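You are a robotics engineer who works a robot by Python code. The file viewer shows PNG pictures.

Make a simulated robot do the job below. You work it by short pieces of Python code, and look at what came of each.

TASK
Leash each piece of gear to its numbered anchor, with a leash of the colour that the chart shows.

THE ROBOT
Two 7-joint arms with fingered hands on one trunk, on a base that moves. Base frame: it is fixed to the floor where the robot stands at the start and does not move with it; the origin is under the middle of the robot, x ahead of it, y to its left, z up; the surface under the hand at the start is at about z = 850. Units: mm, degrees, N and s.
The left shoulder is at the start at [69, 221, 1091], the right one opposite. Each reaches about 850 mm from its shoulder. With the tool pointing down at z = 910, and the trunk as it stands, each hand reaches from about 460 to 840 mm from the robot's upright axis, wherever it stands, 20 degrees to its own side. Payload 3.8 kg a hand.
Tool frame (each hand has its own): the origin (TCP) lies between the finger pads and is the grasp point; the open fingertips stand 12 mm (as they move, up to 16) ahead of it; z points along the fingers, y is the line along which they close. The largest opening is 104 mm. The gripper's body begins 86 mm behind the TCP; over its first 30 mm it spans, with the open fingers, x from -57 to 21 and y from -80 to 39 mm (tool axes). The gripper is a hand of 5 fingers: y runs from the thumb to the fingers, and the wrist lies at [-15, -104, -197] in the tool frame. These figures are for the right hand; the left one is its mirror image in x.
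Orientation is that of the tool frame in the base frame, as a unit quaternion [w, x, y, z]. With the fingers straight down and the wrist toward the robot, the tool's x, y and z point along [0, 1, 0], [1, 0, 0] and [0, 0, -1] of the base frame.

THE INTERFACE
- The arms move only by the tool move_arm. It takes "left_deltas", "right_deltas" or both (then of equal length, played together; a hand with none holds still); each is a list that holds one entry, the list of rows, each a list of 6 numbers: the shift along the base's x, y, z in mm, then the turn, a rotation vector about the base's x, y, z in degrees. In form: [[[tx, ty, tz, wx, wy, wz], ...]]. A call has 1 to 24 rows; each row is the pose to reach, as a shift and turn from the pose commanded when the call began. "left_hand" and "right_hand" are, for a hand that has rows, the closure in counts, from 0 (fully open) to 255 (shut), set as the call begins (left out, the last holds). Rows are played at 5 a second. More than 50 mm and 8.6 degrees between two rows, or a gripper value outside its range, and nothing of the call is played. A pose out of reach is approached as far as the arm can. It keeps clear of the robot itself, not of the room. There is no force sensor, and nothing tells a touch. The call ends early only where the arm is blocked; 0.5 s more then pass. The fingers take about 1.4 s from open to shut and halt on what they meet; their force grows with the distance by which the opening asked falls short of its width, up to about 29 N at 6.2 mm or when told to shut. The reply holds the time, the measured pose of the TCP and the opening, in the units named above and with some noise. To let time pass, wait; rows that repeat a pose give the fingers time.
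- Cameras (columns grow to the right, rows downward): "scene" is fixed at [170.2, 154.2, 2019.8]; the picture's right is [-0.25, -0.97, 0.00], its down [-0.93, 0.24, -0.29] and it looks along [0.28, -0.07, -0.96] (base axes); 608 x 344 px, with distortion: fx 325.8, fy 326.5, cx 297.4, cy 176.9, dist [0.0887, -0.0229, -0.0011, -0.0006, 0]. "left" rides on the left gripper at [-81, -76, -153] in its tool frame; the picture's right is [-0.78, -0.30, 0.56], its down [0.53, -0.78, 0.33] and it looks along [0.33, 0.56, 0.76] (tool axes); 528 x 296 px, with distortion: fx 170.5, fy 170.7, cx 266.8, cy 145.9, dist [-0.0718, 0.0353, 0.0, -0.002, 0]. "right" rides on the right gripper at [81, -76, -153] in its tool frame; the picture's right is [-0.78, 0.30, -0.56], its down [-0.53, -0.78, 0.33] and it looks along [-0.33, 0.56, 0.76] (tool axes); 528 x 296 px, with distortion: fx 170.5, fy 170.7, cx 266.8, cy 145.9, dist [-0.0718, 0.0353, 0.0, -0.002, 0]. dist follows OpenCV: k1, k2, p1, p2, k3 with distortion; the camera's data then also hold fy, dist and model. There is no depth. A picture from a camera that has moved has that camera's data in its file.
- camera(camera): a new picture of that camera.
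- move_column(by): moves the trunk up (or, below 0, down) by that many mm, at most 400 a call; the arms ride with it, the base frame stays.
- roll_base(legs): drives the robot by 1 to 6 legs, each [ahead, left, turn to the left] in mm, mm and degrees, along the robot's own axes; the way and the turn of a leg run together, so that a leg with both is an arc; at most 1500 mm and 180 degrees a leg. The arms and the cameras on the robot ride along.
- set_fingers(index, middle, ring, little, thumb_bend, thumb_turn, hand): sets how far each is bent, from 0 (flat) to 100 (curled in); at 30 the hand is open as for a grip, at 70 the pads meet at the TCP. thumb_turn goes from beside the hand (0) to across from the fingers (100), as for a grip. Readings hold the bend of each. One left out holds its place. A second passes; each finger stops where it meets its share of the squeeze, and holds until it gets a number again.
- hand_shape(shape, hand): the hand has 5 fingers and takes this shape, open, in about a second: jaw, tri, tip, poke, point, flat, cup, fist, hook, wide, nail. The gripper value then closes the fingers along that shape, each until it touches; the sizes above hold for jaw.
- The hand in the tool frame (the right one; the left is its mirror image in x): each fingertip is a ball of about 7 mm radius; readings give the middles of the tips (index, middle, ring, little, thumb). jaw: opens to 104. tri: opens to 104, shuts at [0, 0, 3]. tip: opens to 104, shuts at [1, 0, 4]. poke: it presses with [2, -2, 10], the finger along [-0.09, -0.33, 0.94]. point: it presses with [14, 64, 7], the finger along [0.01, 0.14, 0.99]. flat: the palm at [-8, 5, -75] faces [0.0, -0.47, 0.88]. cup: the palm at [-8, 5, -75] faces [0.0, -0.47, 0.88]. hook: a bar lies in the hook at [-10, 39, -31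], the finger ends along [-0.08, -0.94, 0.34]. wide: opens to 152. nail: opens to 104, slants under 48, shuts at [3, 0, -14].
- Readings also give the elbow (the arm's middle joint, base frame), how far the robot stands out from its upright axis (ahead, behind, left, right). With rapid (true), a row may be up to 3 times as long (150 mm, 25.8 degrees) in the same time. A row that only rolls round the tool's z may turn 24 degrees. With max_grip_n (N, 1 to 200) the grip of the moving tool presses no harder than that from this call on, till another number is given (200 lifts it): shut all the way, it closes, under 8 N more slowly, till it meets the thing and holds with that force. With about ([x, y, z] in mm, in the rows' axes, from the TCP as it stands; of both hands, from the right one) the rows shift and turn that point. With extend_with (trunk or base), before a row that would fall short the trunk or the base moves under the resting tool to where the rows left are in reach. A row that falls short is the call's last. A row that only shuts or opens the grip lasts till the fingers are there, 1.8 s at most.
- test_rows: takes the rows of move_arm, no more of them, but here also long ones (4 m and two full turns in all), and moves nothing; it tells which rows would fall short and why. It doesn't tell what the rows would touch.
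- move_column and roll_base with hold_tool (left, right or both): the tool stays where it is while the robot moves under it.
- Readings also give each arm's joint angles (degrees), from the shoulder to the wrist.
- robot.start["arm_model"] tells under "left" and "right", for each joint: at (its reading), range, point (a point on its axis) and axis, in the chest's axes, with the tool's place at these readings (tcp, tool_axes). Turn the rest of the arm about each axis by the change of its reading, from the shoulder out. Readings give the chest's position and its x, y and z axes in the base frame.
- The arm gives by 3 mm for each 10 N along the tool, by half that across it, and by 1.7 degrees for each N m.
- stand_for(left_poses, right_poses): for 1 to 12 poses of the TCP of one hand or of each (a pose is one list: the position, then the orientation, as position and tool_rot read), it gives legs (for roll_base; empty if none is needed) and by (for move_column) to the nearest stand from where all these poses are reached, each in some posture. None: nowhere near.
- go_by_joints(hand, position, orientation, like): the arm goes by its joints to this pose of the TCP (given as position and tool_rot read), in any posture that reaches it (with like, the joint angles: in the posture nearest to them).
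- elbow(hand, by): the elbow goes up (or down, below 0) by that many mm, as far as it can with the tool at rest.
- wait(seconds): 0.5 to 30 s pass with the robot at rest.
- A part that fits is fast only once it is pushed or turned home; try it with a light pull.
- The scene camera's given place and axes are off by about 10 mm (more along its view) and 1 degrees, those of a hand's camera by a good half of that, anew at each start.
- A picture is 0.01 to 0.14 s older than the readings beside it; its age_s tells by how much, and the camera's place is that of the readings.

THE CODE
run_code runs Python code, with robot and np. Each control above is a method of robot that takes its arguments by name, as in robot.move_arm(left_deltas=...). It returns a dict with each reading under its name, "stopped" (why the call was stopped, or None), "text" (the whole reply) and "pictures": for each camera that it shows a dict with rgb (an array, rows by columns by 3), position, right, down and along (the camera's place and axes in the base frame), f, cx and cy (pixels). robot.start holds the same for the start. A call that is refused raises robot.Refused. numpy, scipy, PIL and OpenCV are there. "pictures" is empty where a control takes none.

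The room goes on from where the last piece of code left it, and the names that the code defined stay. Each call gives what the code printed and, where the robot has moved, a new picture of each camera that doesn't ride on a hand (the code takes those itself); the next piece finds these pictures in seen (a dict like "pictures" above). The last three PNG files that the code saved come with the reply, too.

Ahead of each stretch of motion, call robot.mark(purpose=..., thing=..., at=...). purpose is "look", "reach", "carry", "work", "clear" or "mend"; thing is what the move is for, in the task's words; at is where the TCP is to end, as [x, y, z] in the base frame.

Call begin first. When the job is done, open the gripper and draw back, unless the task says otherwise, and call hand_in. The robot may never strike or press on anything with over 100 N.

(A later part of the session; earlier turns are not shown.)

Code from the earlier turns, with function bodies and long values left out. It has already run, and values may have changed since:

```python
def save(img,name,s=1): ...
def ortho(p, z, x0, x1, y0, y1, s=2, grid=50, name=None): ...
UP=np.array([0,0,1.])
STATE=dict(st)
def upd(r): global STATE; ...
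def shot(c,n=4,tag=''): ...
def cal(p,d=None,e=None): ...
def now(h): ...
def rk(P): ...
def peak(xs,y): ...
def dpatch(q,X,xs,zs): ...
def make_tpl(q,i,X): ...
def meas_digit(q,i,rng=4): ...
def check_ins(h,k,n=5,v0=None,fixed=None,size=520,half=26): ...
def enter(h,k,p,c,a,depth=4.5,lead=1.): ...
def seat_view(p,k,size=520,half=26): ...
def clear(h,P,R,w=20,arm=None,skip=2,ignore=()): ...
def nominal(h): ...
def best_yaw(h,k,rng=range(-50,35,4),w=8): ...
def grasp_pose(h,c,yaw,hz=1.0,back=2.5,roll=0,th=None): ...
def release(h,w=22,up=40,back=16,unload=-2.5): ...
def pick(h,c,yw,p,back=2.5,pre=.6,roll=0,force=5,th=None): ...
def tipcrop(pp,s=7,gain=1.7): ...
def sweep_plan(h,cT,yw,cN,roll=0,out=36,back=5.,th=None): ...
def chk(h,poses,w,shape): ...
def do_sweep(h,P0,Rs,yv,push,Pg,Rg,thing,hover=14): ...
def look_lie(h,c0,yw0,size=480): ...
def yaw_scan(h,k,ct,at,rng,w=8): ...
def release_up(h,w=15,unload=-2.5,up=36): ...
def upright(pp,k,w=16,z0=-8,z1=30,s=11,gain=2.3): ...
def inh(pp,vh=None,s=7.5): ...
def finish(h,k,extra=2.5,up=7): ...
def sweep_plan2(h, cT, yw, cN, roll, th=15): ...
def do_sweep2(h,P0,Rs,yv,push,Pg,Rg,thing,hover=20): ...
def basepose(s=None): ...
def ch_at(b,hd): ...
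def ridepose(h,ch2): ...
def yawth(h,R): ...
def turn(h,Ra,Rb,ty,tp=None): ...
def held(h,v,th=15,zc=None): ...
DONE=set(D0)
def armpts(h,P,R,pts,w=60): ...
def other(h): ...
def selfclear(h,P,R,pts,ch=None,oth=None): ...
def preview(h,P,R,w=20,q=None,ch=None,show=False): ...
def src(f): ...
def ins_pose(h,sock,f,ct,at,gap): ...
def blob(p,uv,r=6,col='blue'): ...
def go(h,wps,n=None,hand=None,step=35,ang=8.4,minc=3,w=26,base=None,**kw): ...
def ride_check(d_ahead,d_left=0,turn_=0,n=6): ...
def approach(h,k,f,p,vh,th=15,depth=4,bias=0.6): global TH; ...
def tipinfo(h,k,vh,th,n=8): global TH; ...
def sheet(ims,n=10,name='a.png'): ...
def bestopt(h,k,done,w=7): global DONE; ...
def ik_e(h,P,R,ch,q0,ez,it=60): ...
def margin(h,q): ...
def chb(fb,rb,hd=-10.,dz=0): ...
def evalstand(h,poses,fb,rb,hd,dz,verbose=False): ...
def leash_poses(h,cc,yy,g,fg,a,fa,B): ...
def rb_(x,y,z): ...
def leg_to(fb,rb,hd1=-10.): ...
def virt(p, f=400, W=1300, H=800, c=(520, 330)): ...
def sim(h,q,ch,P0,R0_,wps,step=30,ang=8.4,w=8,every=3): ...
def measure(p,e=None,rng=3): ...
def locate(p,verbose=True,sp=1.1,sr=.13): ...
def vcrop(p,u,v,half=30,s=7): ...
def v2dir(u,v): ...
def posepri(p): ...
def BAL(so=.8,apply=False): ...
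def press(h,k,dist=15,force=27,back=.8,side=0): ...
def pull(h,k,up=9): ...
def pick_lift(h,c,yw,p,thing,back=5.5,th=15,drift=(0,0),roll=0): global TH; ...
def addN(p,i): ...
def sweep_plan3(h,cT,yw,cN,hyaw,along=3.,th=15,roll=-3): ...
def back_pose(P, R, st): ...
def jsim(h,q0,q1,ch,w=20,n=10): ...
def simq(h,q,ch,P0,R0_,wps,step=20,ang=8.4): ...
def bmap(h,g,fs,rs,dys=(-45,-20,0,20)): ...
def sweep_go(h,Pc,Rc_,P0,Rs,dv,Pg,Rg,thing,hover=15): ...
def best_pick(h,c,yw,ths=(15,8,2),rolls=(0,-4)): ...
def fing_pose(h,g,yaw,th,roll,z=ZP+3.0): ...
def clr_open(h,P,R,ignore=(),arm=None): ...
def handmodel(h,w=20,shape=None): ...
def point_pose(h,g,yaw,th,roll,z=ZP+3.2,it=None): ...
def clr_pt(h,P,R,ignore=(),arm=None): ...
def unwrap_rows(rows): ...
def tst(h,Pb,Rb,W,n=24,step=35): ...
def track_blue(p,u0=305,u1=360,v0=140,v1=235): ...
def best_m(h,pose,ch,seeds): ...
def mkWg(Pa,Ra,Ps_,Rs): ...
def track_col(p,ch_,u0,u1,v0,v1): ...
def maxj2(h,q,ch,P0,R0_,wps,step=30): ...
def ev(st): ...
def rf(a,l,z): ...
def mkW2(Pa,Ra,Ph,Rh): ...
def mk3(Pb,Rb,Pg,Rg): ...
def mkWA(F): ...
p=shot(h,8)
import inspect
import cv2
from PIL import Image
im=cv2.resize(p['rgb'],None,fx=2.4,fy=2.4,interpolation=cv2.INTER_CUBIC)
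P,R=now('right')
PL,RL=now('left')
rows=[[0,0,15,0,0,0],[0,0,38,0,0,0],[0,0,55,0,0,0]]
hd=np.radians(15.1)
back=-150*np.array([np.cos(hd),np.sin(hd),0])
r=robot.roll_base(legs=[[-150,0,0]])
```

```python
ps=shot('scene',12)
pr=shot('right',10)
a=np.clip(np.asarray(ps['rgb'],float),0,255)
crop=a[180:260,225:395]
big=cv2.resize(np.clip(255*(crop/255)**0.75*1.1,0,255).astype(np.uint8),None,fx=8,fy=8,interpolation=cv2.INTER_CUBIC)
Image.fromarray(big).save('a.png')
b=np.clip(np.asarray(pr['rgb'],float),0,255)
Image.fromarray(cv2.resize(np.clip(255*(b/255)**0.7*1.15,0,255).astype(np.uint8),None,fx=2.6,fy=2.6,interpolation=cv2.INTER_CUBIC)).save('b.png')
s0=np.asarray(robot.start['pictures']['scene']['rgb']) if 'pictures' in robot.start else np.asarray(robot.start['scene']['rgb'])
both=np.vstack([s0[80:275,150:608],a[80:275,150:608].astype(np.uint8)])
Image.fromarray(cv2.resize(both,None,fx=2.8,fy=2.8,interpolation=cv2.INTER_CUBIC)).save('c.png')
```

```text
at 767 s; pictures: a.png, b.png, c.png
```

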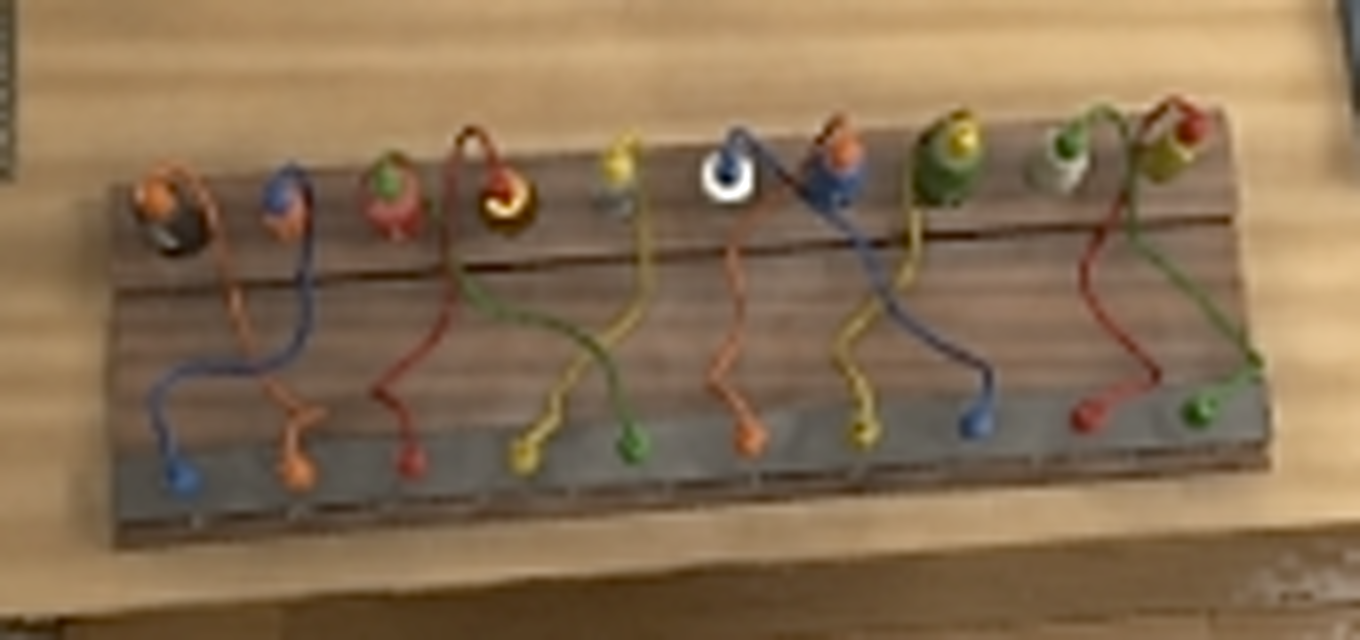

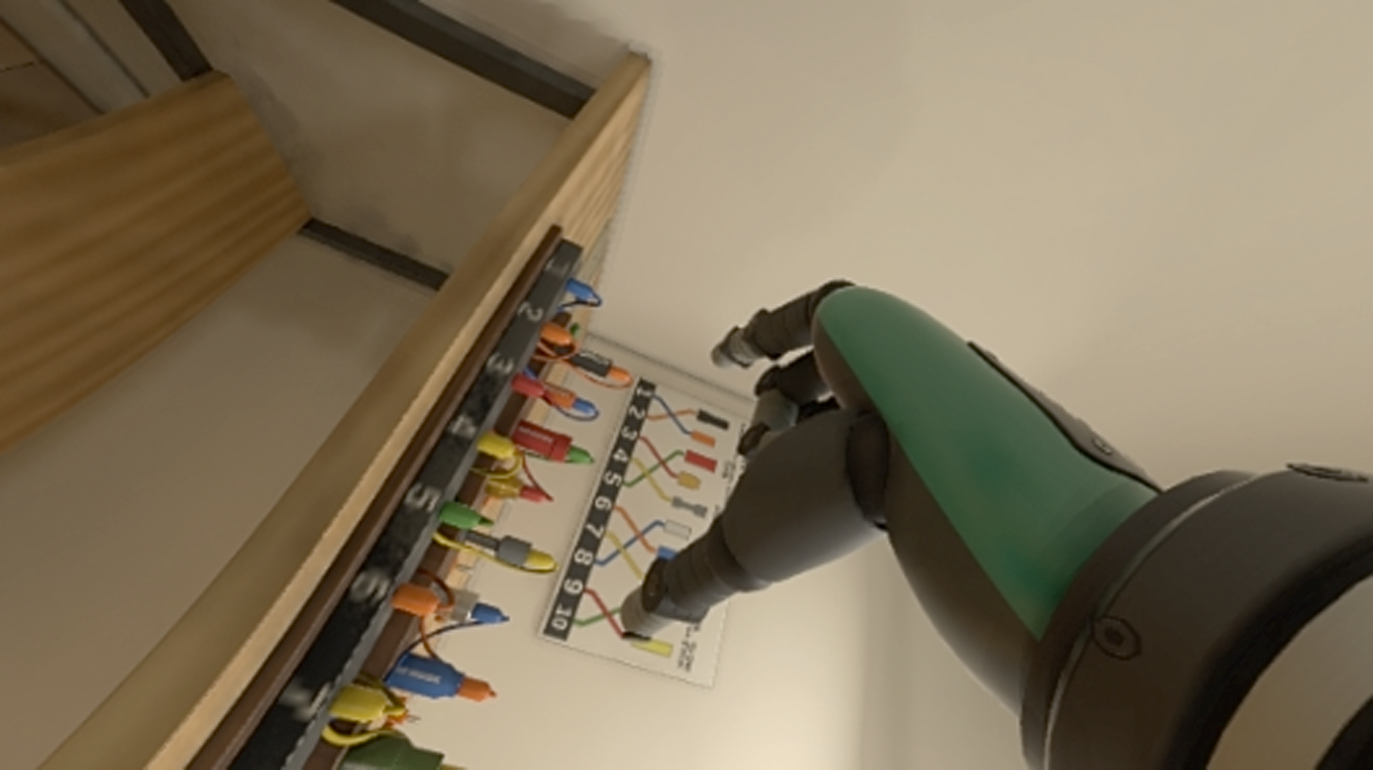

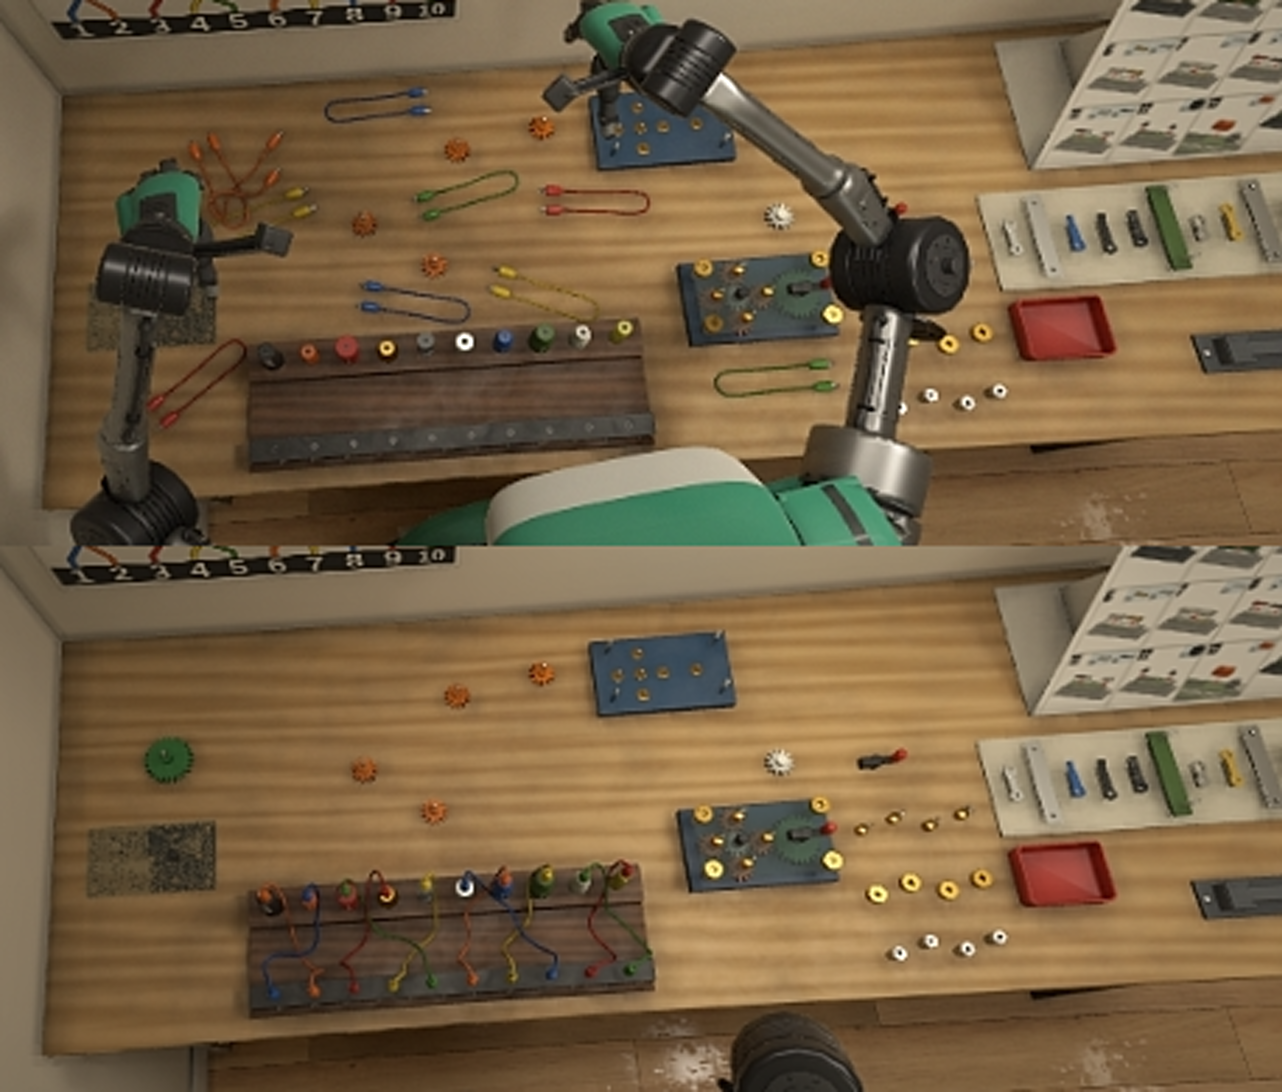

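```python
ch=a[18:100,122:325]
Image.fromarray(cv2.resize(np.clip(ch*1.35,0,255).astype(np.uint8),None,fx=6.5,fy=6.5,interpolation=cv2.INTER_CUBIC)).save('b.png')
# upright view of the rack from the right hand camera
im=np.clip(255*(b/255)**0.7*1.15,0,255).astype(np.uint8)
M=cv2.getRotationMatrix2D((195,195),62,5.0); M[:,2]+=np.array([700,330])-np.array([195,195])
Image.fromarray(cv2.warpAffine(im,M,(1400,640),flags=cv2.INTER_CUBIC)).save('c.png')
print(sorted(DONE), len(DONE))
```

```text
['A1', 'A10', 'A2', 'A3', 'A4', 'A5', 'A6', 'A7', 'A8', 'A9', 'G1', 'G10', 'G2', 'G3', 'G4', 'G5', 'G6', 'G7', 'G8', 'G9'] 20
at 767 s; pictures: b.png, c.png
```

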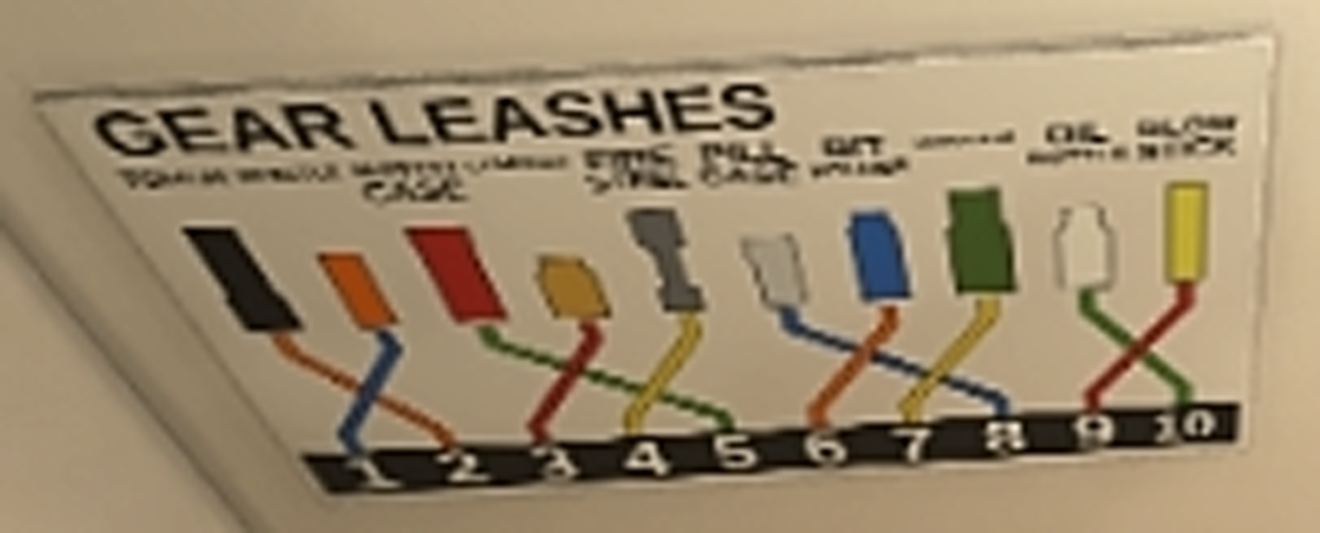

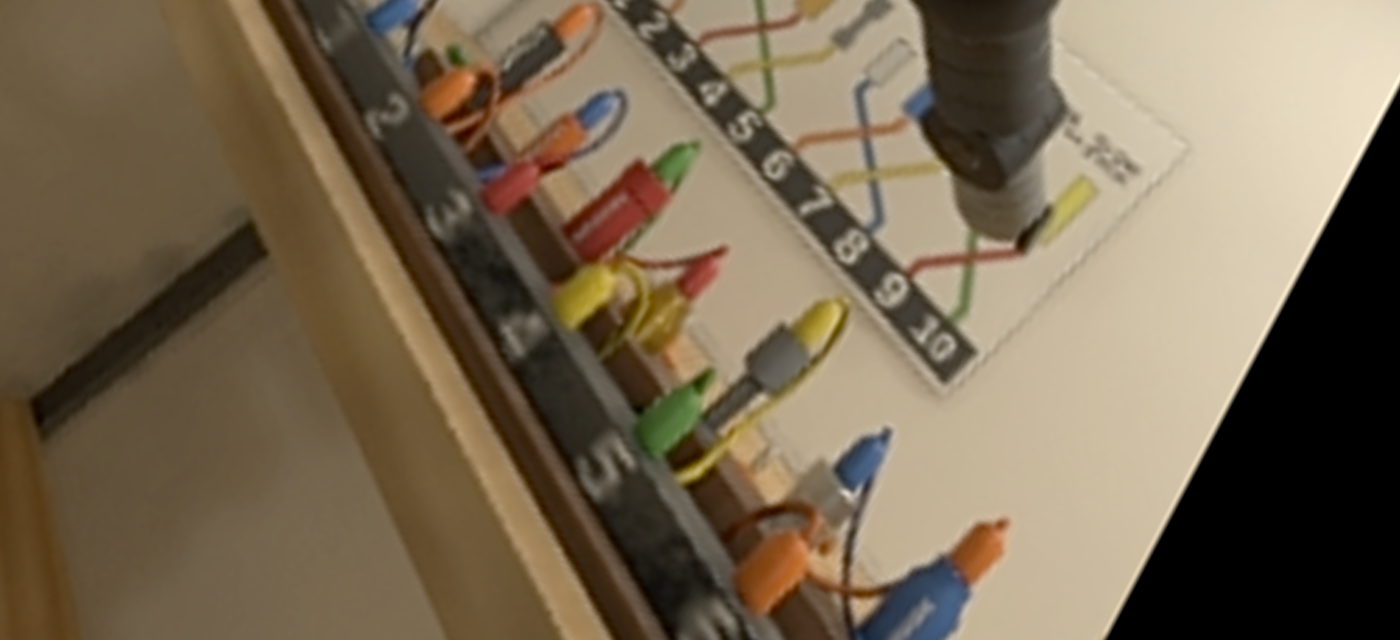

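Request:
hand_in()

```text
Handed in.
```

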